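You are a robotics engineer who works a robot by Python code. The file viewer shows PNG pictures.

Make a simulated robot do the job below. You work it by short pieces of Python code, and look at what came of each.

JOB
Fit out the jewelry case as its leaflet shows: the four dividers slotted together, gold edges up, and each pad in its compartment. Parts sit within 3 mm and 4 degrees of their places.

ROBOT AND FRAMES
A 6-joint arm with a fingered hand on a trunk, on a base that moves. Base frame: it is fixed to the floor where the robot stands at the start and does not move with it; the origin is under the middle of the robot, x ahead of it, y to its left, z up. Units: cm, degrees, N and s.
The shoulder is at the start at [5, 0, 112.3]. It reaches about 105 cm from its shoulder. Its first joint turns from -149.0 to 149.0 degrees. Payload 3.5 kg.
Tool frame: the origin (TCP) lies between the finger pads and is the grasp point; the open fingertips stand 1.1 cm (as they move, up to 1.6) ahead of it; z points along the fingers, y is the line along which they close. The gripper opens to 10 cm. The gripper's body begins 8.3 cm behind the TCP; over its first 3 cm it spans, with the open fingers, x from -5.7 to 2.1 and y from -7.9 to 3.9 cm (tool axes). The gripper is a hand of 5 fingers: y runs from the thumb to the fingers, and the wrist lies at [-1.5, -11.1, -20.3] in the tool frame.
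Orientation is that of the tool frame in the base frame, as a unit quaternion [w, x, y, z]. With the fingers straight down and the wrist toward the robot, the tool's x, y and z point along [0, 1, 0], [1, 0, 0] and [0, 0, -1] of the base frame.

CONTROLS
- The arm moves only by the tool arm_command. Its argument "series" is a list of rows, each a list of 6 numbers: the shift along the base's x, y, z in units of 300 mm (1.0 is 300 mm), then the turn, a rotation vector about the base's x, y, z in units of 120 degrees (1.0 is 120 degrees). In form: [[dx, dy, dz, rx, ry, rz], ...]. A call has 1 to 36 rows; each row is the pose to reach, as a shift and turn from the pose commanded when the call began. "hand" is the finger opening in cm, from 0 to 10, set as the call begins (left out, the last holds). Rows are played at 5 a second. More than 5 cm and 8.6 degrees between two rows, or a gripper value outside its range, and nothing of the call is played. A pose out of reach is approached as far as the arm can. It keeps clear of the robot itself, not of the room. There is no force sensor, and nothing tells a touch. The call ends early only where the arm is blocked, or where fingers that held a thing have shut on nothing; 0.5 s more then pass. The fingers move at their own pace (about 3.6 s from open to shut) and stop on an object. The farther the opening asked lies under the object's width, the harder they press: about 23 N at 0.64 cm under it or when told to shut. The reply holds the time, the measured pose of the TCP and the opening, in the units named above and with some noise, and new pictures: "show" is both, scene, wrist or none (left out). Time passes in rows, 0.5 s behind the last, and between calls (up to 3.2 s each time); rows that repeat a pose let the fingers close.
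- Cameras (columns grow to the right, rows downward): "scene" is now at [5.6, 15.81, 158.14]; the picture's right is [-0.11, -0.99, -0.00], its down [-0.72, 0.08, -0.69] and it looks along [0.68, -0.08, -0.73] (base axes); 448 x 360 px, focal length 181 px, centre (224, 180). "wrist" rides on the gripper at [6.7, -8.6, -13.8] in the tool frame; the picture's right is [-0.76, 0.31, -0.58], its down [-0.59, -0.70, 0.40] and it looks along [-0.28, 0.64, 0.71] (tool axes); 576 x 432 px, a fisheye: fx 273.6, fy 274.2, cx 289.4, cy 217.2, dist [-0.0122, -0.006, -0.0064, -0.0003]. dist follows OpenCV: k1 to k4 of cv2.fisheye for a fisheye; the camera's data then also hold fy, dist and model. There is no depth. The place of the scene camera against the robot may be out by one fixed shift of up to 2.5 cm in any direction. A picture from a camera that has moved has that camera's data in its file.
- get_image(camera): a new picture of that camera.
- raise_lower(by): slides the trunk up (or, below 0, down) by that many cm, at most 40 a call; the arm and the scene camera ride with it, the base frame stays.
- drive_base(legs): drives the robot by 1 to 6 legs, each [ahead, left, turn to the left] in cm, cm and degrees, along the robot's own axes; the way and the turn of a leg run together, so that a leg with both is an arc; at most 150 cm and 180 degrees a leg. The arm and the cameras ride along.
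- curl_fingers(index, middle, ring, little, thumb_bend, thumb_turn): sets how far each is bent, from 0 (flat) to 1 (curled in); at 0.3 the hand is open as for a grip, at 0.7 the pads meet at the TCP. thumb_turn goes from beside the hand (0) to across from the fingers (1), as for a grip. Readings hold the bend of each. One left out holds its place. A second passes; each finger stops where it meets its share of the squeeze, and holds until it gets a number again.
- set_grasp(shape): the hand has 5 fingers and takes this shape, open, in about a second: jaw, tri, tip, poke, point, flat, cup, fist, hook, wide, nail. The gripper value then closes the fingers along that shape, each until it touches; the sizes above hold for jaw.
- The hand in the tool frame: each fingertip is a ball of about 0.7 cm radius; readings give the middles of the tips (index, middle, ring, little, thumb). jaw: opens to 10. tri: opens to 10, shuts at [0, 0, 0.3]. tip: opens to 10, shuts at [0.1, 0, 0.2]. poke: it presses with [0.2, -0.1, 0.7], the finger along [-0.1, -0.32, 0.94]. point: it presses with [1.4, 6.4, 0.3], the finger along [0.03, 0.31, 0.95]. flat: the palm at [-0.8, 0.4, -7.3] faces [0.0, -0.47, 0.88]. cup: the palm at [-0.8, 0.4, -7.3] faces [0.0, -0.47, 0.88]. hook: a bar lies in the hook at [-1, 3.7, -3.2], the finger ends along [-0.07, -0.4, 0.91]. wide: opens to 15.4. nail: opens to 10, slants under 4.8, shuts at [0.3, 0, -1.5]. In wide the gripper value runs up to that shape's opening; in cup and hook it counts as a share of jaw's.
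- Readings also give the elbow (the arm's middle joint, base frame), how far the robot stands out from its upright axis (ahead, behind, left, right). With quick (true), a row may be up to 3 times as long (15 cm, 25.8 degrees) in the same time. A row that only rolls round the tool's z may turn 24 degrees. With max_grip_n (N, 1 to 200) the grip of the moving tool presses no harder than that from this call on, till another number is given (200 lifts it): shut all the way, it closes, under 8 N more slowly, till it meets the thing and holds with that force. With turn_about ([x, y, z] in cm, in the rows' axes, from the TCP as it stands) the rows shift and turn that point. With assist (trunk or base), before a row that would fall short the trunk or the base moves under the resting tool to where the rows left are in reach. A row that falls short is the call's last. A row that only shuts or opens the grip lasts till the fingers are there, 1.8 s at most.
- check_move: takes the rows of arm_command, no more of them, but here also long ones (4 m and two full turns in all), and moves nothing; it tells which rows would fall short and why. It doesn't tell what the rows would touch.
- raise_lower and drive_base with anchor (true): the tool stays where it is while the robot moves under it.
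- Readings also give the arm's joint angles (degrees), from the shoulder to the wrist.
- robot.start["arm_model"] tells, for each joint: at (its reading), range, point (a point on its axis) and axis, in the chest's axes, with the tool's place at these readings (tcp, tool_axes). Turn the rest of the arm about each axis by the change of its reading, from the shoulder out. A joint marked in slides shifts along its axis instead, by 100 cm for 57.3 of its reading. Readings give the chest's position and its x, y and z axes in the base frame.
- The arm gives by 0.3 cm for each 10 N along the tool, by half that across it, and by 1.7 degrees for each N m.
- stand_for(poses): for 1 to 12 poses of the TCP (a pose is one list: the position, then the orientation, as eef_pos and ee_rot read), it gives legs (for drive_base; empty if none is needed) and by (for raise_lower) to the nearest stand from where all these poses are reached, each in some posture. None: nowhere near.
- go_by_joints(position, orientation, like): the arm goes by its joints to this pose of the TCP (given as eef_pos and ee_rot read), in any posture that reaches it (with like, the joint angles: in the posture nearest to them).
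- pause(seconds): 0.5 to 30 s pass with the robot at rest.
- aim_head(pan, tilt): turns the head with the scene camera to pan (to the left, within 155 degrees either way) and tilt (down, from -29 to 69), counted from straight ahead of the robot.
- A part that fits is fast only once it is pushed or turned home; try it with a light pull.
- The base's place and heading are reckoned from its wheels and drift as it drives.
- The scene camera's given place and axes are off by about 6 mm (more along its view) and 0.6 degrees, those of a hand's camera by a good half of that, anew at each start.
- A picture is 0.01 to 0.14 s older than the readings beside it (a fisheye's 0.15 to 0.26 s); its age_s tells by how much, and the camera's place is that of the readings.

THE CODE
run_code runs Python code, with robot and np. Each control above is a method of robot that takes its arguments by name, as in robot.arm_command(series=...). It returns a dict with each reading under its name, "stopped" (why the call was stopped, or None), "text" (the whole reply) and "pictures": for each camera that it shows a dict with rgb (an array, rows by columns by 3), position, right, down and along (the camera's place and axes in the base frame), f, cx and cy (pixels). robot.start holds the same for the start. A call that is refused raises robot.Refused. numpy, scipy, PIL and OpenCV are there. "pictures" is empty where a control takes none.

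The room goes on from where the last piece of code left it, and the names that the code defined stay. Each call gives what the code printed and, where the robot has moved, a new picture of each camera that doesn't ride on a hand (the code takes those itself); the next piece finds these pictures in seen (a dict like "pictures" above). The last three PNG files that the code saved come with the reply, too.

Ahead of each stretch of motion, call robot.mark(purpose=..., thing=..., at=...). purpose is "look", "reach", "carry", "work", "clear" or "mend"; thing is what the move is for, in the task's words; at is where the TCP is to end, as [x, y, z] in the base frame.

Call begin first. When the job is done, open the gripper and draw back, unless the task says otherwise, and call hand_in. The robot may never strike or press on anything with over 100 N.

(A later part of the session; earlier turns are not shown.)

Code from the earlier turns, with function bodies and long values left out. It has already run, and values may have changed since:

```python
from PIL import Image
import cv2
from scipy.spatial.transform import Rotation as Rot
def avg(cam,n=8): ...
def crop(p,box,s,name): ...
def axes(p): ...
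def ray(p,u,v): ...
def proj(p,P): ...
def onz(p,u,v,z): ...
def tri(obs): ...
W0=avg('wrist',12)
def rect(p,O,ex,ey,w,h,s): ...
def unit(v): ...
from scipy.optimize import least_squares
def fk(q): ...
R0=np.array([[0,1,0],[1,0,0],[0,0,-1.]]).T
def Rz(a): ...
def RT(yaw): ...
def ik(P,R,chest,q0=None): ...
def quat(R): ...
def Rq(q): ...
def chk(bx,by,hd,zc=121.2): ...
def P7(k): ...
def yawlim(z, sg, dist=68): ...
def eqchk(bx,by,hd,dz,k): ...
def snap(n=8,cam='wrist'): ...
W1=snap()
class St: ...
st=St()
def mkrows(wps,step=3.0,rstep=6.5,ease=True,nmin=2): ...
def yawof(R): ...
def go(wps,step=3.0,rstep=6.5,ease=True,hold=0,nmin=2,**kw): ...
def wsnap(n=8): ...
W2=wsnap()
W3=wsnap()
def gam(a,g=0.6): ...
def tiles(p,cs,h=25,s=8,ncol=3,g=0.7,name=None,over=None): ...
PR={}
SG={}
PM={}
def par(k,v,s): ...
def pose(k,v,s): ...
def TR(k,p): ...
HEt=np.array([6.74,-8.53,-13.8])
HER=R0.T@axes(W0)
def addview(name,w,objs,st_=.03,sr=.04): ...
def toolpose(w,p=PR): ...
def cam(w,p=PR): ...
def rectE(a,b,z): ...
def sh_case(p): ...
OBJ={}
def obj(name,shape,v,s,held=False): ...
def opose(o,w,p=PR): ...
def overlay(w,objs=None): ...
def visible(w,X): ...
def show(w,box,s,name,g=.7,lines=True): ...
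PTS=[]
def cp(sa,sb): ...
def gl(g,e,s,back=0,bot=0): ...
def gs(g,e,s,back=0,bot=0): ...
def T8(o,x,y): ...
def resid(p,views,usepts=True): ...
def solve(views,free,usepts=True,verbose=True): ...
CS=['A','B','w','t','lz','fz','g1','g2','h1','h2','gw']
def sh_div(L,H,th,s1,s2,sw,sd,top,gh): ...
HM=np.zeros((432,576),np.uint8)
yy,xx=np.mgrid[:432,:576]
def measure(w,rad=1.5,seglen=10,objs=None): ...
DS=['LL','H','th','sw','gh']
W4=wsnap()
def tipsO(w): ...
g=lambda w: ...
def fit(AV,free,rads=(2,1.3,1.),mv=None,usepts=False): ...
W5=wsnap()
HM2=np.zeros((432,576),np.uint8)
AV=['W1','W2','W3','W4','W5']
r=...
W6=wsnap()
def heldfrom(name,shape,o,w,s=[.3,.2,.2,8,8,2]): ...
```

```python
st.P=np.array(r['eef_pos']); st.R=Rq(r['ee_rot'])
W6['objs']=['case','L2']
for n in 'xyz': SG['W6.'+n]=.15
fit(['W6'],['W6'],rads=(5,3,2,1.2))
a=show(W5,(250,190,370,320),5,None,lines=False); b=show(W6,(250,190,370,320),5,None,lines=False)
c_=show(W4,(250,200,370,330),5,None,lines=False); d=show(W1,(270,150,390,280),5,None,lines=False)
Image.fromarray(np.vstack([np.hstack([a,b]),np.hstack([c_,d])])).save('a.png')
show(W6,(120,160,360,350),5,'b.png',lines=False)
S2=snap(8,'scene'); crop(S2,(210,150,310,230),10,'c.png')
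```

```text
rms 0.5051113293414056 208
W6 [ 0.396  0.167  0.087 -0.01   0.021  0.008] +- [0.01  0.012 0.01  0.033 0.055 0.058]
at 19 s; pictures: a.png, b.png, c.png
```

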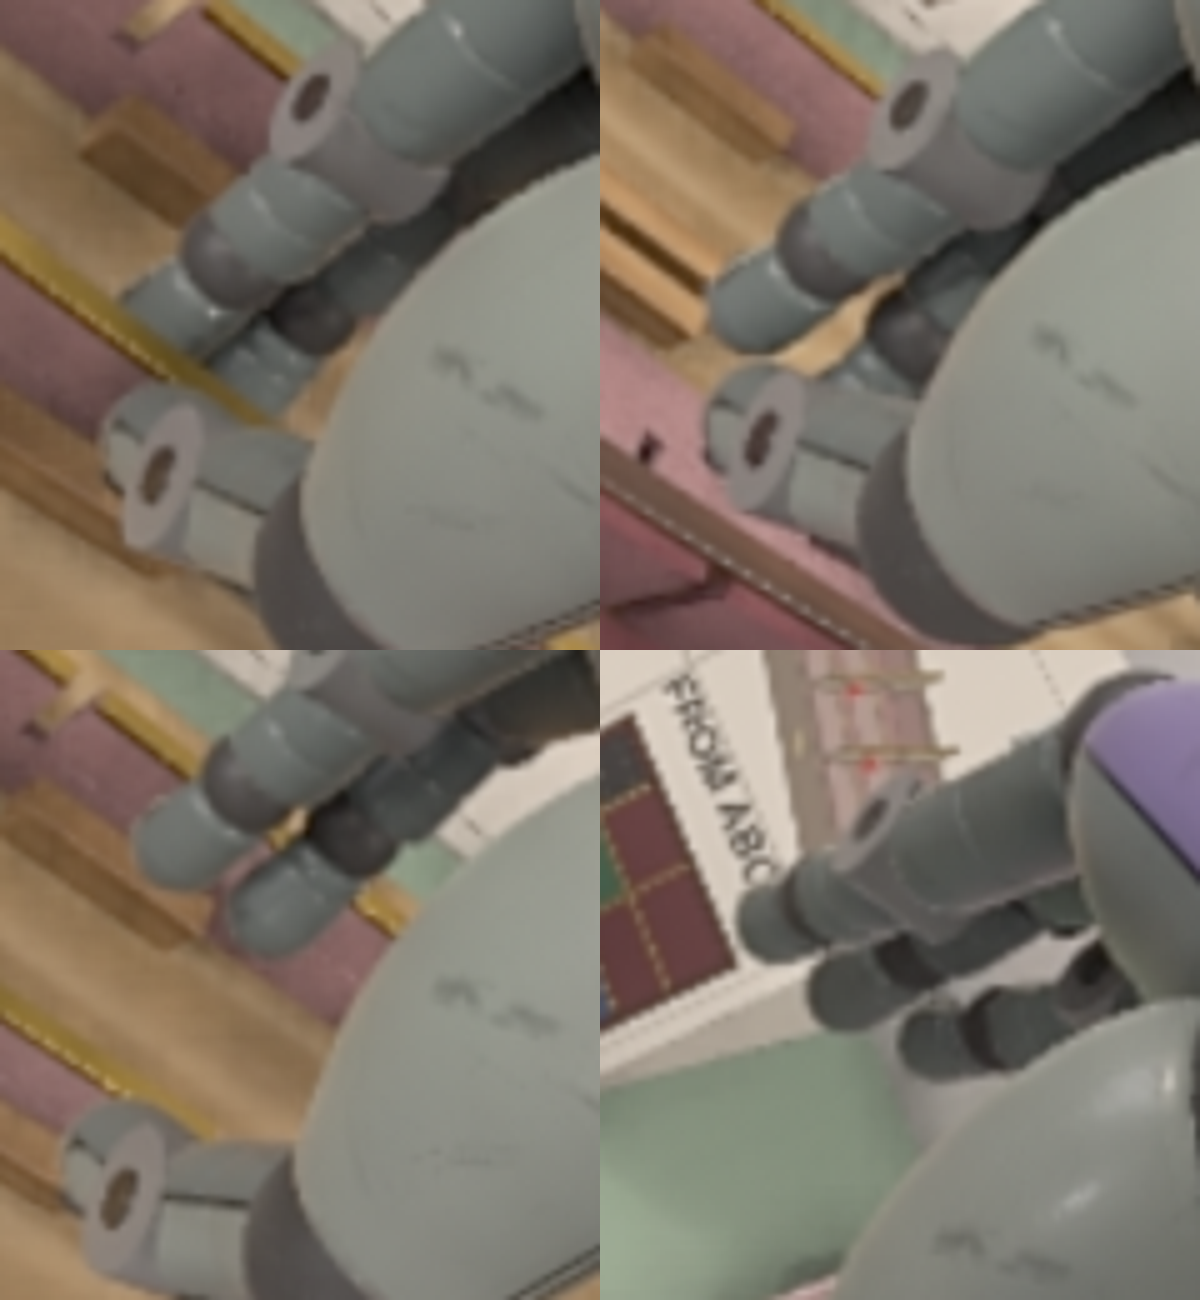

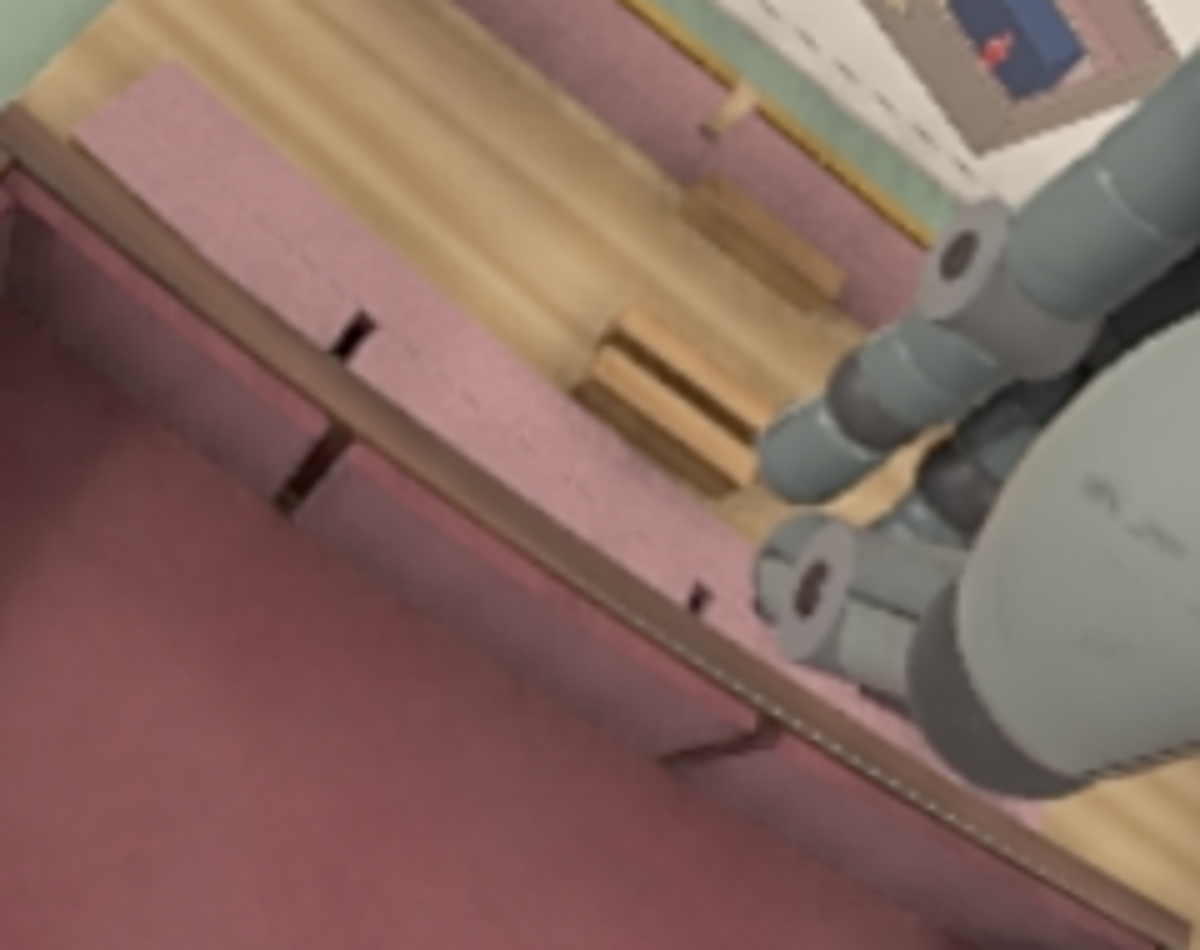

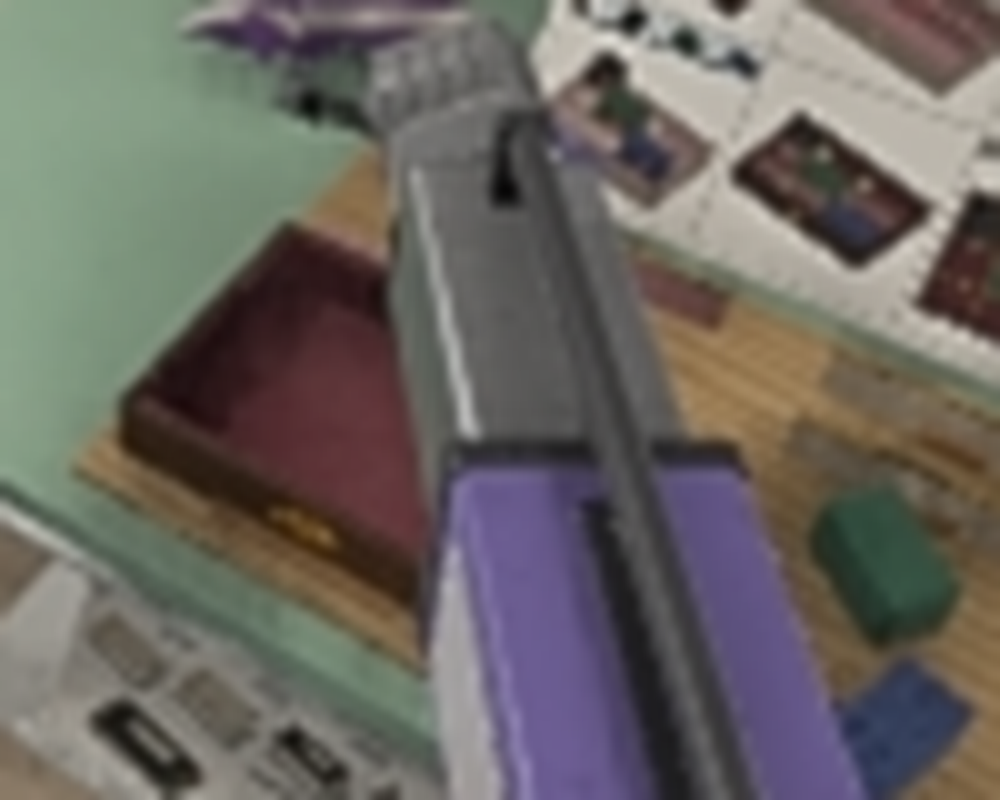

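```python
def C2W(v): t,R=TR('case',PR); return t+R@np.array(v,float)
def W2C(v): t,R=TR('case',PR); return R.T@(np.array(v,float)-t)
obj('L1f','L',[*C2W([9.6,0.3,-3.8]),10.4,-78,0],[1,1,.5,5,15,5]); W6['objs']=['case','L2','L1f']
def T5(x,y): return (120+x/5,160+y/5)
PTS.clear()
for f,uv in [(lambda p:(p['th']/2,p['LL'],0),T5(72,139)),(lambda p:(p['th']/2,p['LL'],-p['H']),T5(176,57)),(lambda p:(p['th']/2,p['h2']+.25,-p['H']/2),T5(360,309)),(lambda p:(p['th']/2,p['h2']-.25,-p['H']/2),T5(380,325)),(lambda p:(p['th']/2,p['h1']+.25,-p['H']/2),T5(699,579)),(lambda p:(p['th']/2,p['h1']-.25,-p['H']/2),T5(716,594)),(lambda p:(p['th']/2,-p['LL'],-p['H']),T5(1046,820))]: PTS.append(('W6','L1f',f,*uv,.4))
solve(['W6'],['L1f'])
t,R=TR('L1f',PR)
for y in (12.24,-12.24):
    for z in (0,-3.55): print(y,z,W2C(t+R@[.205,y,z]))
c6=cam(W6); zm=PR['L1.z']-PR['H']; print('mat z',zm,zm-PR['case.z'])
print('bottom corner on z',W2C(onz(c6,*T5(176,57),zm+.4)),W2C(onz(c6,*T5(1046,820),zm+.4)))
print('stand foot',W2C(onz(c6,*T5(570,395),zm)),W2C(onz(c6,*T5(712,498),zm)))
for h in(1.0,1.2,1.4): print('stand top',h,[W2C(onz(c6,*T5(*q),zm+h)) for q in[(585,368),(745,487),(632,310)]])
ca=[cam(w) for w in (W1,W2,W3,W4,W5,W6)]
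def topv(c,x1,y1,w,h,z,s):
    t,R=TR('case',PR); return gam(rect(c,C2W([x1,y1,z-PR['case.z']]),-R[:,1],-R[:,0],w,h,s),.7)
def grid(a,x1,y1,s,stp=2):
    a=a.copy(); b=a.copy()
    for y in range(int(y1),int(y1-a.shape[1]/s),-1):
        if y%stp==0: cv2.line(a,(int((y1-y)*s),0),(int((y1-y)*s),a.shape[0]),(255,255,255),1); cv2.putText(b,str(y),(int((y1-y)*s)+2,12),0,.4,(255,255,0),1)
    for x in range(int(x1),int(x1-a.shape[0]/s),-1):
        if x%stp==0: cv2.line(a,(0,int((x1-x)*s)),(a.shape[1],int((x1-x)*s)),(255,255,255),1); cv2.putText(b,str(x),(2,int((x1-x)*s)+12),0,.4,(255,255,0),1)
    return cv2.addWeighted(a,.25,b,.75,0)
Image.fromarray(np.vstack([grid(topv(c,24,20,38,17,z,28),24,20,28) for c,z in ((ca[3],zm),(ca[5],zm+.4))])).save('a.png')
Image.fromarray(grid(topv(ca[1],26,20,60,44,zm,20),26,20,20)).save('b.png')
A=np.hstack([tiles(W1,[(80,295)],ncol=1),tiles(W1,[(245,258)],ncol=1),tiles(W0,[(160,220)],ncol=1)]); B=np.hstack([tiles(W2,[(66,228)],ncol=1),tiles(W2,[(165,268)],ncol=1),tiles(W0,[(38,138)],ncol=1)]); Image.fromarray(np.vstack([A,B])).save('c.png')
```

```text
rms 0.6110538328766806 222
L1f [ 70.809   9.459  82.639   6.409 -74.349   0.778] +- [0.041 0.026 0.075 1.087 1.199 1.335]

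12.24 0 [10.917 12.954 -3.417]
12.24 -3.55 [14.33  12.762 -4.375]
-12.24 0 [  9.517 -11.486  -3.507]
-12.24 -3.55 [ 12.93  -11.678  -4.465]
mat z 81.68217522581729 -4.6164401785625415
bottom corner on z [14.248 12.757 -4.216] [ 11.636 -11.898  -4.216]
stand foot [13.936  2.237 -4.616] [13.946 -1.461 -4.616]
stand top 1.0 [array([14.035,  2.439, -3.616]), array([14.011, -1.655, -3.616]), array([15.85 ,  2.216, -3.616])]
stand top 1.2 [array([13.907,  2.476, -3.416]), array([13.883, -1.582, -3.416]), array([15.706,  2.255, -3.416])]
stand top 1.4 [array([13.779,  2.513, -3.216]), array([13.756, -1.508, -3.216]), array([15.562,  2.294, -3.216])]
at 19 s; pictures: a.png, b.png, c.png
```

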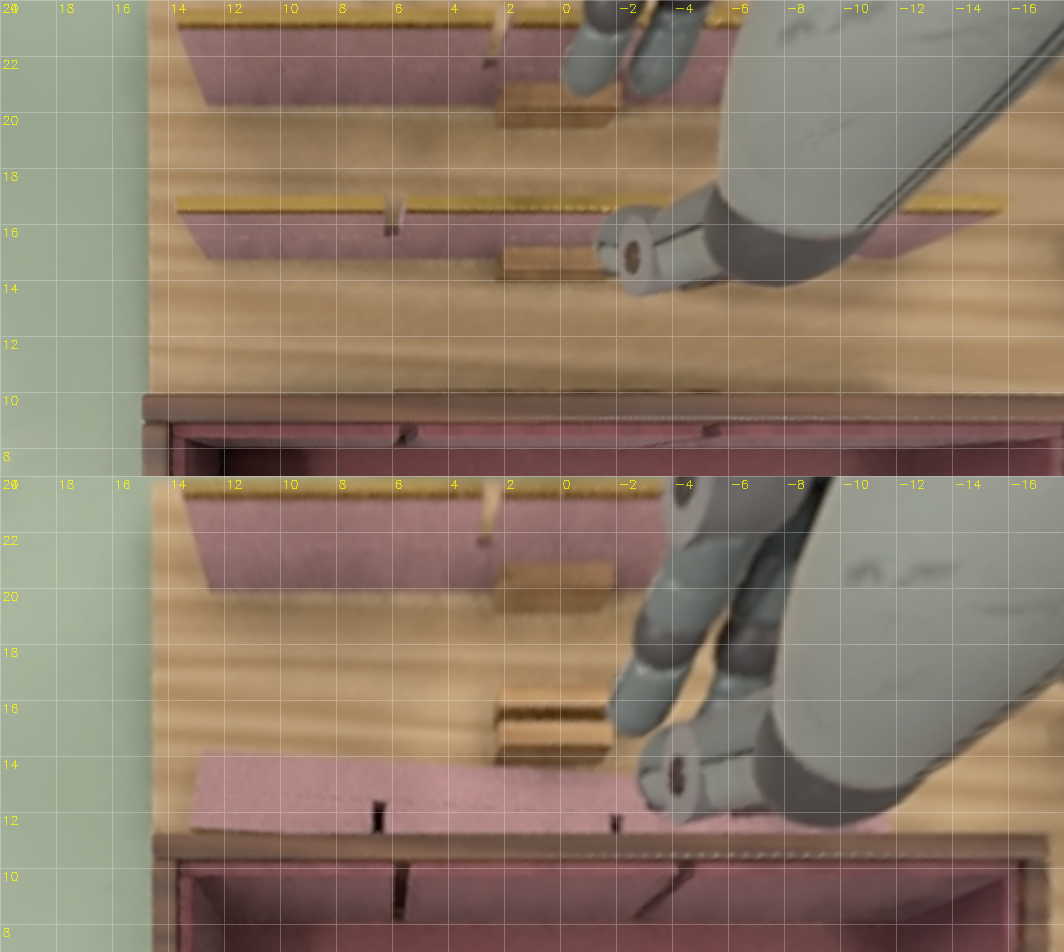

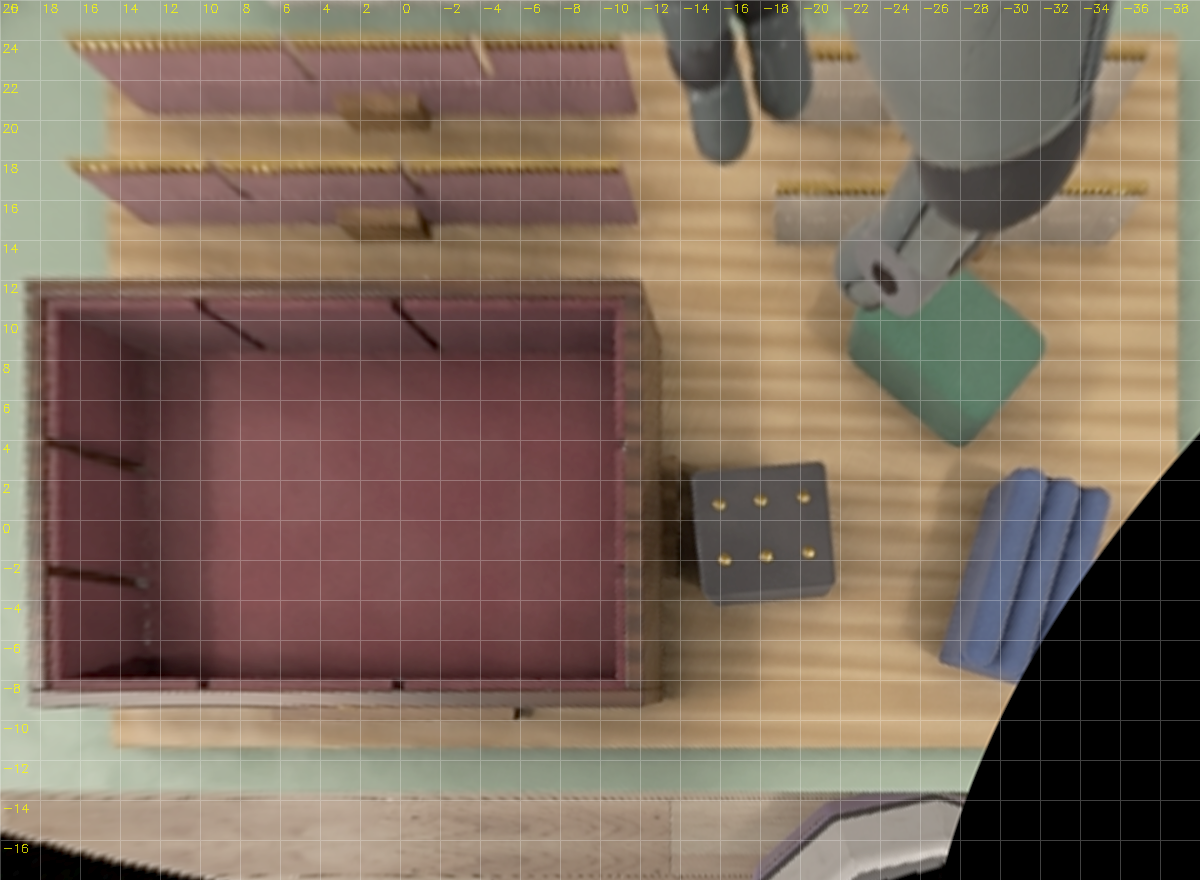

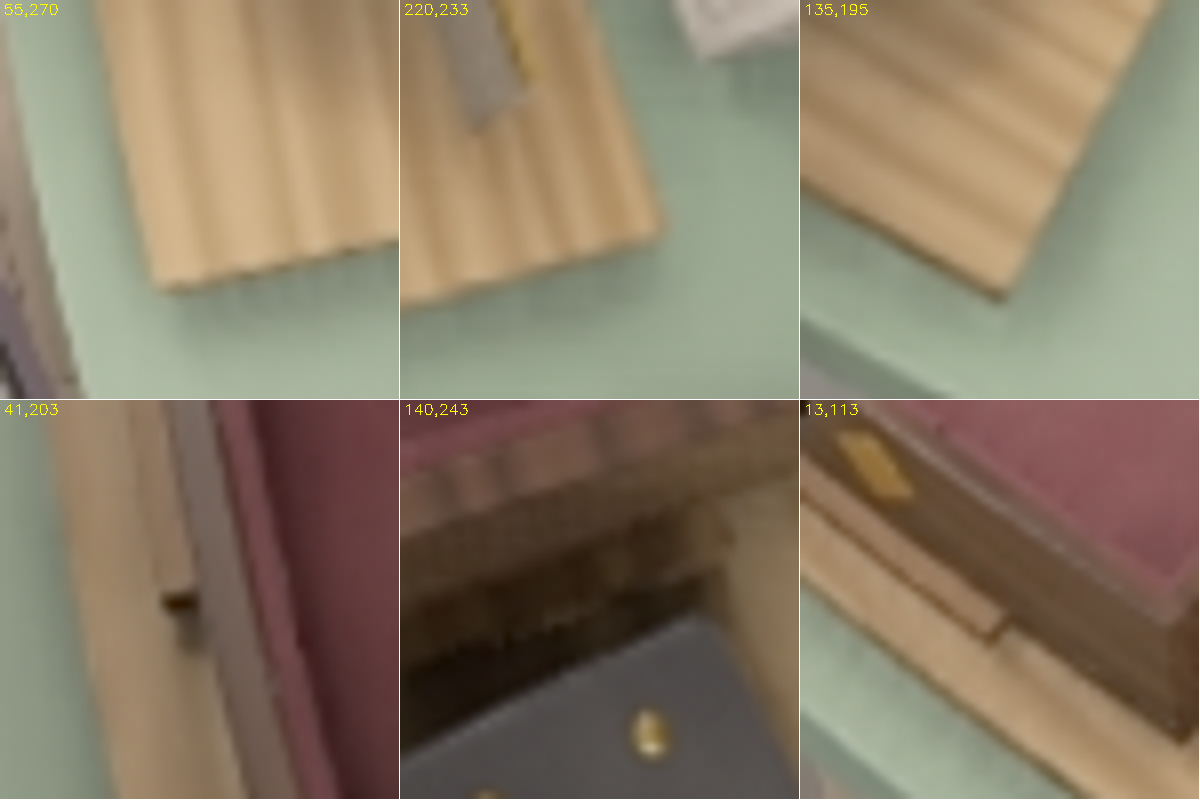

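```python
PTS.pop()
open_t=np.array(robot.start['fingertips']); t4=np.array(W4['read']['fingertips']); t6=np.array(W6['read']['fingertips'])
TIP=[(open_t[0],(306,204)),(open_t[1],(320,218)),(open_t[2],(337.6,228.4)),(t4[0],(285.6,238.6)),(t4[1],(304.6,252)),(t4[4],(272.6,300)),(t6[0],(281,251)),(t6[4],(281,273)),(open_t[4],(250.5,356))]
def toolcam(t=np.zeros(3),r=np.eye(3)):
    M=r@HER; return dict(position=HEt+t,right=M[:,0],down=M[:,1],along=M[:,2],f=273.6,fy=274.2,cx=289.4+PR['dcx'],cy=217.2+PR['dcy'],dist=W1['dist'])
for X,uv in TIP: print(X,np.array(uv)-proj(toolcam(),X))
s=least_squares(lambda t:np.concatenate([np.array(uv)-proj(toolcam(t),X) for X,uv in TIP]+[t/.5]),np.zeros(3)); print(s.x,s.fun.round(1))
tc=toolcam(s.x)
def onx(c,u,v,x): d=ray(c,u,v); return c['position']+d*(x-c['position'][0])/d[0]
for n,uv,x in [('thIP open',(259,351.5),.85),('thIP 3',(273.6,309.4),.85),('thIP grip',(281.4,285.2),.9),('thMCP open',(318,332),0),('thMCP 3',(322,324),0),('thMCP grip',(324,306),0),('idxDIP 3',(298.6,226.4),.9),('idxPIP3',(316,197),1.8),('idxDIP shut',(293.6,240.4),.95),('idxPIP shut',(311.5,210.5),1.8),('idxDIP open',(316,200),.7),('idxPIP open',(325,185),1.7)]: print(n,onx(tc,*uv,x))
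print('MCP ball range for r=1.0,1.2',273.6/23*1.0,273.6/23*1.2, tc['position']+ray(tc,322,324)*11.9,tc['position']+ray(tc,322,324)*10)
```

```text
[ 0.58  5.52 -0.05] [ 2.617 -3.199]
[-1.08  5.7   0.45] [ 4.282 -3.027]
[-2.79  5.79 -0.02] [ 2.458 -2.039]
[0.84 2.07 0.41] [ 3.118 -3.61 ]
[-0.89  2.22  0.38] [ 2.434 -2.208]
[ 0.01 -2.34  0.31] [ 2.108 -4.203]
[0.88 0.83 0.19] [ 3.255 -4.19 ]
[ 0.26 -0.39  0.31] [ 3.114 -2.998]
[-0.05 -5.82  0.21] [-0.757 -0.468]
[-0.13  -0.013  0.449] [ 0.2  0.6  1.7  0.3 -0.3  1.1  0.8 -0.1 -0.2  0.9 -0.2 -1.9  0.9 -0.8
  0.7 -0.1 -2.7  0.5 -0.3 -0.   0.9]
thIP open [ 0.85 -5.97 -2.02]
thIP 3 [ 0.85  -3.644 -1.827]
thIP grip [ 0.9   -2.199 -1.755]
thMCP open [ 0.    -4.755 -4.691]
thMCP 3 [ 0.    -4.394 -4.799]
thMCP grip [ 0.    -3.485 -4.584]
idxDIP 3 [ 0.9    2.413 -1.034]
idxPIP3 [ 1.8    2.595 -3.706]
idxDIP shut [ 0.95   1.115 -1.214]
idxPIP shut [ 1.8    1.451 -3.761]
idxDIP open [ 0.7    4.721 -1.658]
idxPIP open [ 1.7    3.513 -4.068]
MCP ball range for r=1.0,1.2 11.895652173913044 14.274782608695652 [-0.184 -4.279 -4.561] [ 0.901 -4.96  -5.964]
at 19 s; pictures: none, as the robot has not moved
```

```python
for n,v,s in (('x',-.13,.08),('y',0.0,.08),('z',.42,.05)): PM['he.'+n]=v; SG['he.'+n]=s
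SG['L1g.z']=2; SG['L1g.x']=SG['L1g.y']=2
for k in('case','L1','L2','L1f'): SG[k+'.z']=5
AV=['W1','W2','W3','W4','W5','W6']
for v in AV:
    for n in 'xyz': SG[v+'.'+n]=.1 if v!='W6' else .25
fit(AV,['he','case','L1','L1g','L1f','L2','df','dcx','dcy']+AV+CS+DS,rads=(1.3,1.),usepts=True)
t,R=TR('L1f',PR)
for y in (12.24,-12.24):
    for z in (0,-3.55): print(y,z,W2C(t+R@[.205,y,z]))
for g in('g1','g2'):
  for z in (90.5,89,84.5):
    P=C2W([PR[g],0,0]);P[2]=z
    rows=mkrows([(np.r_[P[:2],91],RT(100)),(P,RT(190.4))],step=20,rstep=20)
    print(g,z,robot.check_move(series=rows)['text'].split('\n')[0])
```

```text
rms 0.5405715870532065 1659
he [-0.124  0.017  0.42  -0.257  0.008  0.123] +- [0.077 0.077 0.05  0.15  0.088 0.101]
case [60.867  6.77  85.89  10.578  0.001  0.001] +- [0.092 0.093 0.086 0.145 0.02  0.02 ]
L1 [75.465  9.837 84.826 10.605 -0.258 -0.002] +- [0.089 0.09  0.093 0.156 0.26  0.082]
L2 [ 80.852  10.87   84.833 190.588   0.328   0.048] +- [0.093 0.09  0.096 0.177 0.35  0.089]
W1 [-0.012  0.     0.067  0.001 -0.04   0.101] +- [0.087 0.085 0.078 0.068 0.086 0.077]
W2 [-0.019  0.03  -0.151  0.039  0.039 -0.063] +- [0.06  0.057 0.053 0.055 0.071 0.07 ]
W3 [ 0.005 -0.046 -0.058 -0.015  0.042 -0.051] +- [0.05  0.05  0.048 0.05  0.062 0.066]
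W4 [ 0.043 -0.021  0.058  0.026 -0.008 -0.016] +- [0.057 0.057 0.051 0.05  0.073 0.074]
L1g [75.448  9.92  84.868  9.108 -0.475  0.266] +- [0.091 0.09  0.098 0.172 0.316 0.161]
W5 [-0.074  0.015  0.071 -0.026 -0.009  0.021] +- [0.057 0.057 0.053 0.05  0.067 0.075]
W6 [ 0.378  0.138  0.088 -0.008  0.015  0.019] +- [0.056 0.056 0.05  0.052 0.067 0.069]
L1f [ 70.632   9.37   82.395   7.306 -74.759   0.087] +- [0.1   0.093 0.117 1.592 0.719 1.928]
df=0.000(0.001) dcx=0.300(0.380) dcy=0.392(0.370) A=9.123(0.022) B=13.109(0.031) w=0.775(0.008) t=0.374(0.009) lz=0.135(0.024) fz=3.874(0.032) g1=-3.309(0.015) g2=2.188(0.012) h1=-2.562(0.013) h2=5.791(0.017) gw=0.506(0.010) LL=12.239(0.033) H=3.543(0.028) th=0.413(0.005) sw=0.495(0.014) gh=0.154(0.006)
12.24 0 [10.81  12.982 -3.292]
12.24 -3.55 [14.23  12.792 -4.225]
-12.24 0 [  9.449 -11.46   -3.302]
-12.24 -3.55 [ 12.869 -11.65   -4.235]
g1 90.5 every row is in reach
g1 89 every row is in reach
g1 84.5 every row is in reach
g2 90.5 every row is in reach
g2 89 every row is in reach
g2 84.5 every row is in reach
at 19 s; pictures: scene
```

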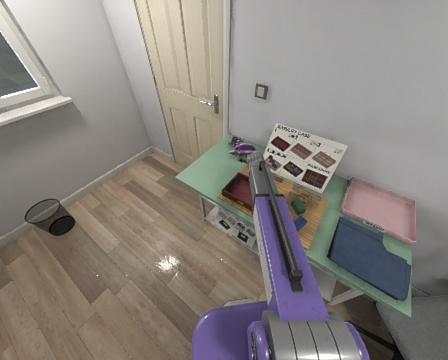

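```python
robot.mark(purpose='reach',thing='far long divider',at=[80.85,10.87,83.8])
r=go([((78,10.3,90.5),RT(10.8)),((80.75,10.85,87.0),RT(10.5))],step=2.5,hand=2.6)
NV=[6]
def look(objs,free=(),mask=HM,rads=(5,3,2,1.2),dofit=True):
    NV[0]+=1; w=wsnap(); n='W%d'%NV[0]; w['mask']=mask; addview(n,w,list(objs),.2,.12)
    if dofit: 
        fit([n],[n]+list(free),rads=rads); rep(w)
    return w
def rep(w):
    P,R=toolpose(w); print(w['name'],'true',P,yawof(R),' true-cmd',P-w['cmdP'],Rot.from_matrix(R@w['cmdR'].T).as_rotvec(degrees=True))
W7=look(['case','L2','L1f'],['L1f']); print(r['fingertips'])
show(W7,(0,120,420,432),2.8,'a.png');
```

```text
7 rows; stopped None | cmd [80.75 10.85 87.  ] [10.5  0.   0. ] | read [80.8, 11.03, 86.88] [10.55   0.411 -0.043] gap 2.34 J [11.7, 79.4, 0.0, 15.3, -23.2, -49.0, 40.5]
cam in read tool [  6.681  -8.72  -13.793]  in cmd tool [  6.852  -8.544 -13.73 ] [0. 0. 0.]
rms 0.9162535084364535 225
L1f [ 70.682   9.376  82.39    6.99  -72.964   0.186] +- [0.011 0.02  0.034 0.58  0.425 0.621]
W7 [-0.127 -0.034  0.21  -0.116  0.013  0.017] +- [0.011 0.017 0.016 0.049 0.102 0.091]

W7 true [80.495 10.917 87.078] [10.51   0.457 -0.015]  true-cmd [-0.255  0.067  0.078] [-0.098  0.446  0.01 ]
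[[0.92, 2.05, 0.33], [-0.91, 2.05, 0.35], [-2.47, -1.73, -4.08], [-3.28, -1.54, -4.94], [-0.04, -2.09, 0.28]]
at 21 s; pictures: scene, a.png
```

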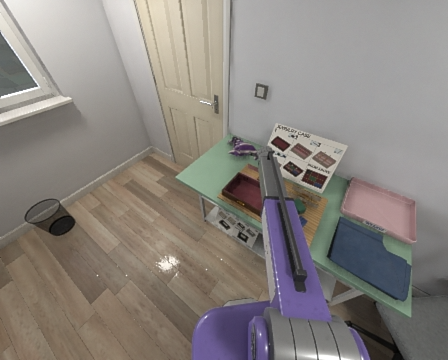

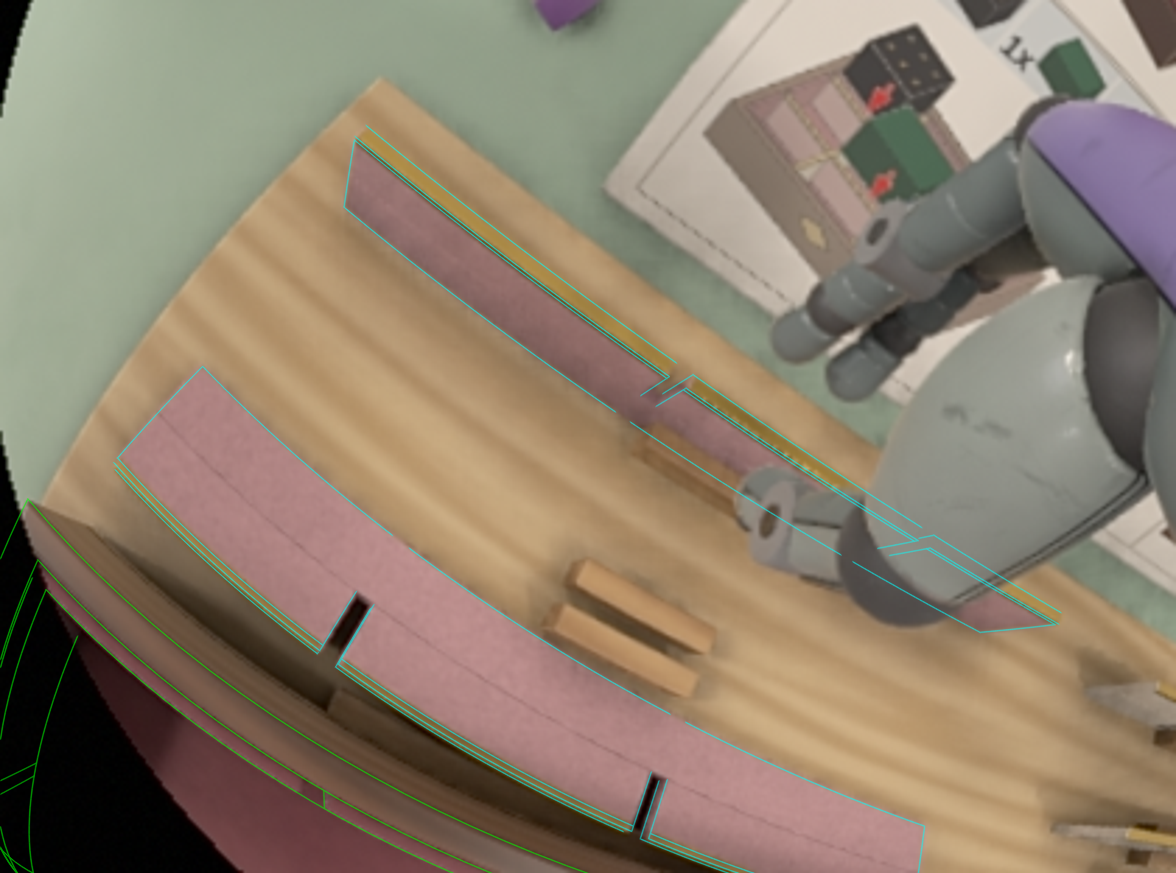

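```python
AV.append('W7'); PTS[:]=[]
fit(['W6','W7'],['W6','W7','L1f'],rads=(2,1.3,1.)); rep(W7)
def cmdfor(w,P,R):
    Pt,Rt=toolpose(w); return np.array(P)-(Pt-w['cmdP']), R@Rt.T@w['cmdR']
r=go([cmdfor(W7,(80.83,10.87,83.8),RT(10.6))],step=1.5)
r=go([(st.P,st.R)],nmin=1,hand=0,max_grip_n=8,hold=3); print(r['fingertips'],r['bend'])
obj('L2g','L',[PR['L2.'+k] for k in ['x','y','z','yaw','pit','rol']],[.3,.2,.2,3,5,.5])
W8=look(['case','L2g','L1f'],['L2g'],mask=HM2)
show(W8,(0,100,420,432),2.8,'a.png'); tiles(cam(W8),[(290,270)],h=45,s=10,ncol=1,over=tipsO(W8),name='b.png');
```

```text
rms 0.7528241927006682 462
W6 [ 0.383  0.136  0.086 -0.022  0.034  0.023] +- [0.01  0.012 0.01  0.032 0.055 0.057]
L1f [ 70.675   9.377  82.411   6.96  -73.124   0.248] +- [0.01  0.014 0.029 0.472 0.356 0.514]
W7 [-0.134 -0.033  0.227 -0.093  0.01   0.032] +- [0.01  0.013 0.015 0.044 0.099 0.089]

W7 true [80.488 10.918 87.095] [10.533  0.451  0.   ]  true-cmd [-0.262  0.068  0.095] [-0.082  0.444  0.033]
4 rows; stopped None | cmd [81.092 10.802 83.705] [10.567 -0.451  0.   ] | read [81.09, 10.84, 83.74] [10.551 -0.308 -0.191] gap 2.34 J [11.9, 76.8, 0.0, 15.6, -24.8, -46.1, 42.1]
4 rows; stopped None | cmd [81.092 10.802 83.705] [10.567 -0.451  0.   ] | read [81.19, 10.81, 83.67] [10.463 -0.469 -0.206] gap 0.23 J [11.9, 76.8, 0.0, 15.6, -24.9, -46.0, 42.2]
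[[0.98, 0.65, 0.2], [-0.86, 0.87, 0.49], [-2.29, -1.97, -5.26], [-3.19, -1.8, -6.11], [-0.02, -0.82, 0.21]] [0.7, 0.68, 1.0, 1.0, 0.68, 1.0]
cam in read tool [  6.614  -8.551 -13.854]  in cmd tool [  6.67   -8.445 -13.792] [0. 0. 0.]
rms 0.6265765091936273 218
L2g [ 81.118  10.967  84.948 190.559  -5.352   0.219] +- [0.015 0.015 0.028 0.079 0.216 0.135]
W8 [-0.162  0.075  0.124  0.    -0.171 -0.001] +- [0.005 0.009 0.019 0.031 0.102 0.093]

W8 true [81.023 10.809 83.824] [10.58  -0.587 -0.097]  true-cmd [-0.069  0.006  0.119] [-0.071 -0.151  0.012]
at 25 s; pictures: scene, a.png, b.png
```

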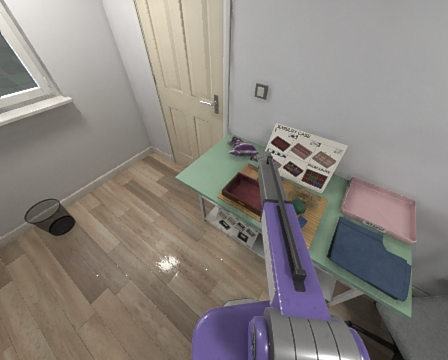

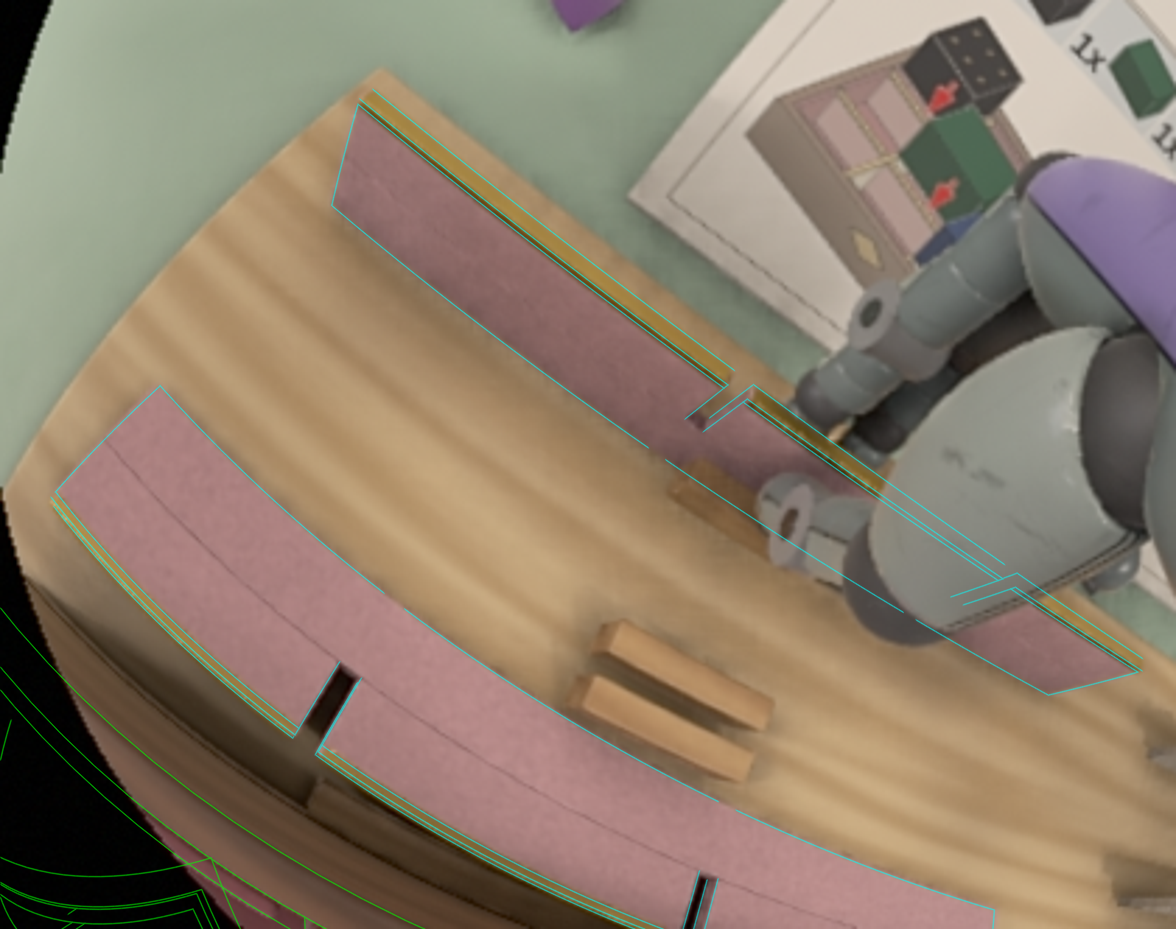

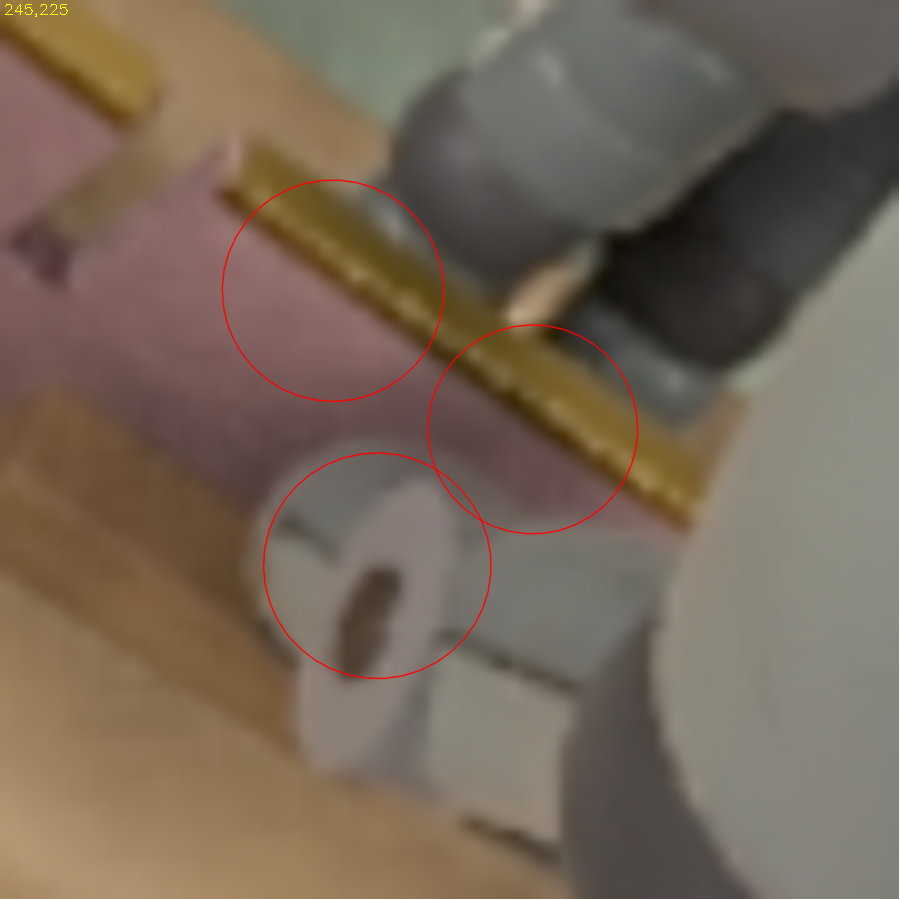

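```python
robot.mark(purpose='carry',thing='far long divider',at=[57.6,6.2,84.5])
heldfrom('L2h','L','L2g',W8)
r=go([(st.P+[-.1,0,.9],st.R)],step=.5,ease=False); print(r['fingertips'],r['bend'])
def newheld(name,old,s=[.3,.2,.2,8,8,3]): obj(name,OBJ[old][0],[PR[old+'.'+k] for k in ['x','y','z','yaw','pit','rol']],s,held=True)
W9=look(['case','L2h','L1f'],['L2h'],mask=HM2)
show(W9,(0,100,420,432),2.8,'a.png');
```

```text
L2h [0.135, 0.136, 1.123, 179.989, -5.939, 0.122]
2 rows; stopped None | cmd [80.992 10.802 84.605] [10.567 -0.451  0.   ] | read [81.17, 10.74, 84.43] [10.551 -0.396 -0.118] gap 0.3 J [11.9, 77.4, 0.0, 15.4, -24.5, -46.7, 41.8]
[[0.81, 0.58, 0.17], [-0.88, 0.68, 0.42], [-2.33, -1.89, -5.6], [-3.18, -1.78, -6.3], [-0.06, -0.94, 0.28]] [0.71, 0.7, 1.0, 1.0, 0.68, 1.0]
cam in read tool [  6.657  -8.709 -13.874]  in cmd tool [  6.594  -8.532 -13.692] [0. 0. 0.]
rms 0.709982755067716 225
L2h [ -0.058   0.14    1.141 180.043  -0.134   0.328] +- [0.015 0.012 0.022 0.067 0.194 0.112]
W9 [-0.13   0.098 -0.071  0.046 -0.146 -0.041] +- [0.005 0.009 0.019 0.032 0.098 0.094]

W9 true [80.879 10.714 84.436] [10.521 -0.565 -0.175]  true-cmd [-0.113 -0.088 -0.169] [-0.151 -0.144 -0.048]
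at 26 s; pictures: scene, a.png
```

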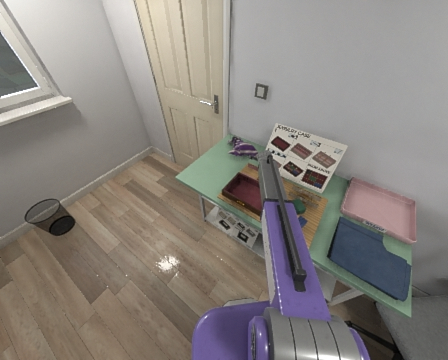

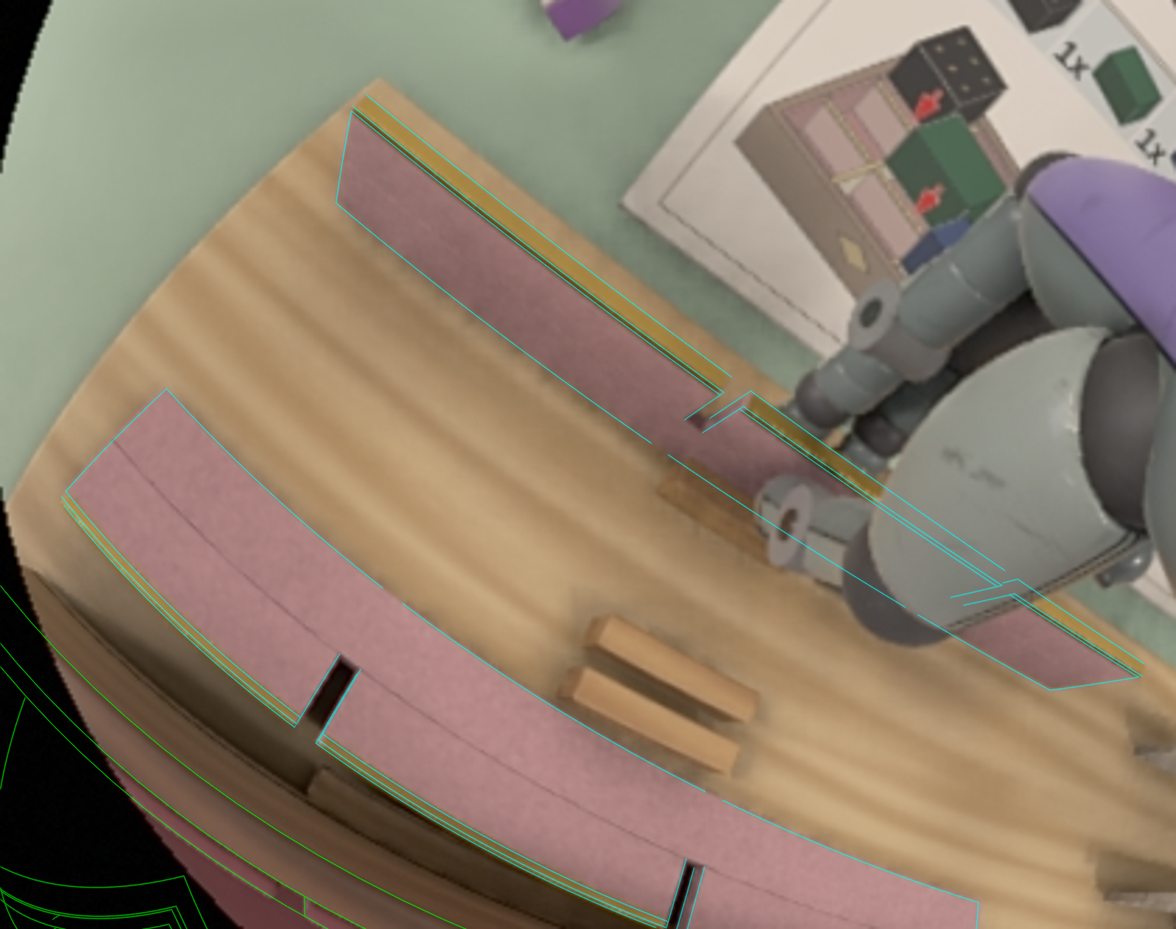

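```python
def toolfor(o,Pobj,Robj):
    t,R=TR(o,PR); M=Robj@R.T; return np.array(Pobj)-M@t, M@R0
CY=PR['case.yaw']
Pt,Rt=toolfor('L2h',C2W([PR['g2'],0,PR['H']+.8]),Rz(CY)); print(Pt,yawof(Rt))
robot.mark(purpose='carry',thing='far long divider',at=[float(Pt[0]),float(Pt[1]),84.5])
r=go([(st.P+[0,0,2],st.R),(st.P+[-.5,0,5.2],st.R),((76,9.8,90.8),RT(25))],step=1.3,rstep=5); print(r['fingertips'],r['bend'])
newheld('L2i','L2h')
W10=look(['case','L2i'],['L2i'],mask=HM2)
show(W10,(0,100,420,432),2.8,'a.png');
```

```text
[62.935  7.292 89.092] [-169.466   -0.133    0.329]
9 rows; stopped None | cmd [76.   9.8 90.8] [25.  0.  0.] | read [75.89, 9.82, 90.72] [24.908  0.088  0.351] gap 0.3 J [12.0, 81.6, 0.0, 11.9, -12.4, -46.1, 21.1]
[[0.81, 0.58, 0.17], [-0.74, 0.57, 0.38], [-2.33, -1.89, -5.6], [-3.18, -1.78, -6.3], [-0.06, -0.94, 0.28]] [0.71, 0.7, 1.0, 1.0, 0.68, 1.0]
cam in read tool [  6.695  -8.606 -13.816]  in cmd tool [  6.689  -8.665 -13.79 ] [0. 0. 0.]
rms 0.5573384578117374 222
L2i [ -0.068   0.122   1.163 180.418  -0.405   0.498] +- [0.012 0.011 0.019 0.062 0.139 0.103]
W10 [-0.155  0.091 -0.104 -0.247 -0.037 -0.028] +- [0.013 0.021 0.041 0.039 0.106 0.112]

W10 true [75.733  9.81  90.673] [24.58  -0.104  0.173]  true-cmd [-0.267  0.01  -0.127] [ 0.201 -0.022 -0.419]
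at 28 s; pictures: scene, a.png
```

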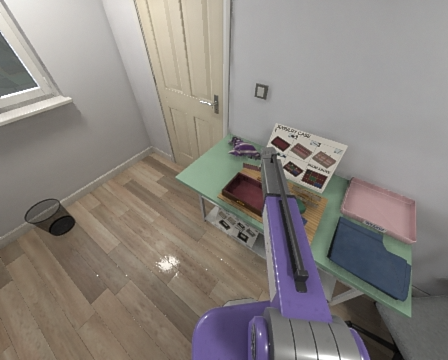

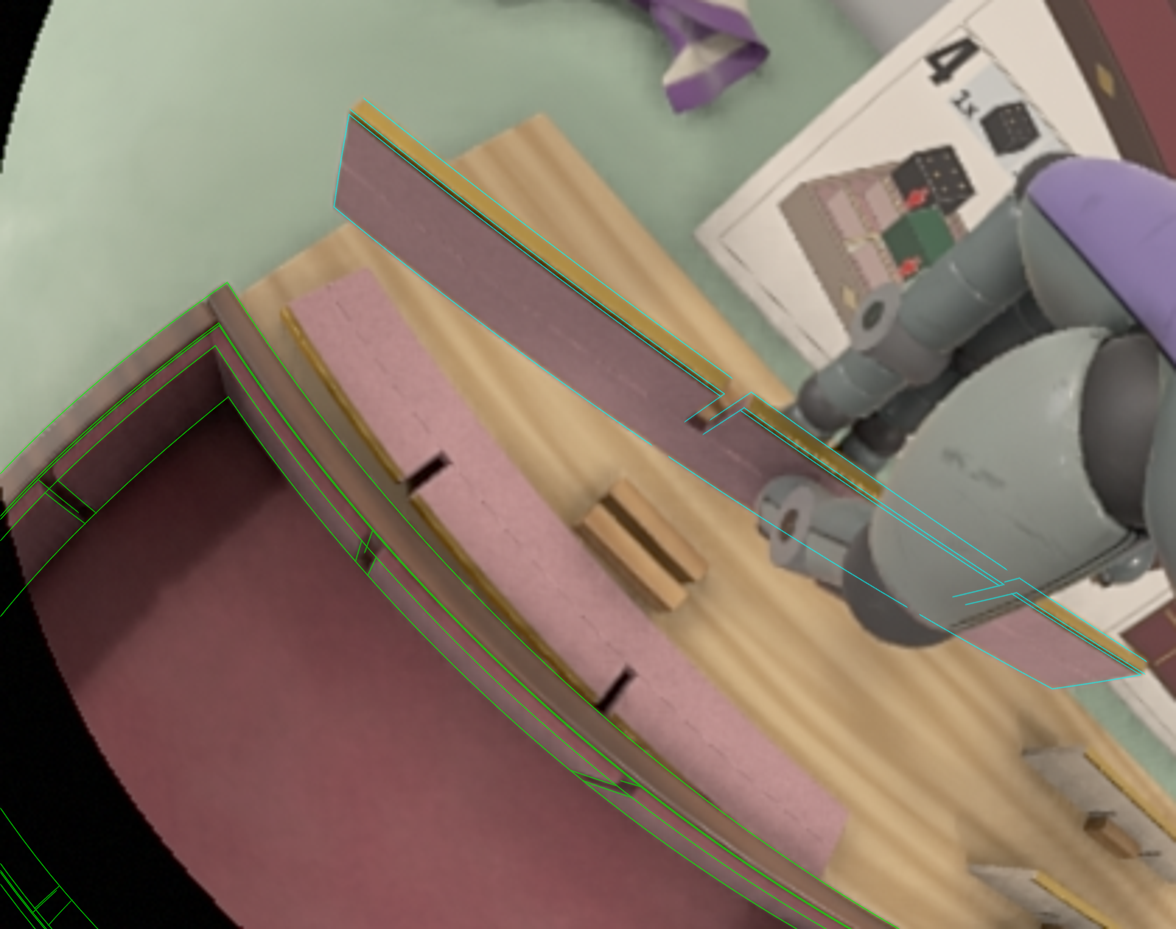

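```python
Pt,Rt=toolfor('L2i',C2W([PR['g2'],0,PR['H']+.8]),Rz(CY))
r=go([((67,8,90.5),RT(100)),((63.3,7.3,89.8),RT(170)),(Pt,Rt)],rstep=7.5); print(r['fingertips'],r['bend'])
newheld('L2j','L2i')
W11=look(['case','L2j'],['L2j'],mask=HM2)
def incase(o,w):
    t,R=opose(o,w); Rc=TR('case',PR)[1]; L=PR['LL'] if OBJ[o][0]=='L' else PR['SL']
    print('in case: top centre',W2C(t),'ypr',Rot.from_matrix(Rc.T@R).as_euler('ZYX',degrees=True),'bottom ends',W2C(t+R@[0,L,-PR['H']]),W2C(t+R@[0,-L,-PR['H']]))
incase('L2j',W11)
show(W11,(0,60,480,432),2.5,'a.png');
```

```text
24 rows; stopped None | cmd [62.924  7.268 89.07 ] [-169.843   -0.401    0.501] | read [62.8, 7.17, 89.12] [-169.863   -0.454    0.529] gap 0.25 J [11.5, 81.4, 0.0, 17.8, 19.4, -113.6, -146.6]
[[0.81, 0.58, 0.17], [-0.93, 0.74, 0.48], [-2.33, -1.89, -5.6], [-3.18, -1.78, -6.3], [-0.08, -0.87, 0.25]] [0.71, 0.69, 1.0, 1.0, 0.68, 1.0]
cam in read tool [  6.748  -8.795 -13.738]  in cmd tool [  6.819  -8.666 -13.782] [0. 0. 0.]
rms 0.7093114523239926 292
L2j [  0.02    0.032   1.156 183.116  -4.097  -1.862] +- [0.012 0.013 0.018 0.067 0.174 0.102]
W11 [-0.063 -0.301 -0.061 -0.693 -0.051  0.063] +- [0.007 0.013 0.013 0.033 0.079 0.07 ]

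W11 true [63.005  6.926 88.998] [-170.682   -0.414    0.486]  true-cmd [ 0.081 -0.343 -0.072] [ 0.012  0.015 -0.839]
in case: top centre [ 2.117 -0.261  4.265] ypr [ 1.888 -3.658 -2.327] bottom ends [ 1.977 11.826  0.235] [  2.719 -12.621   1.227]
at 33 s; pictures: scene, a.png
```

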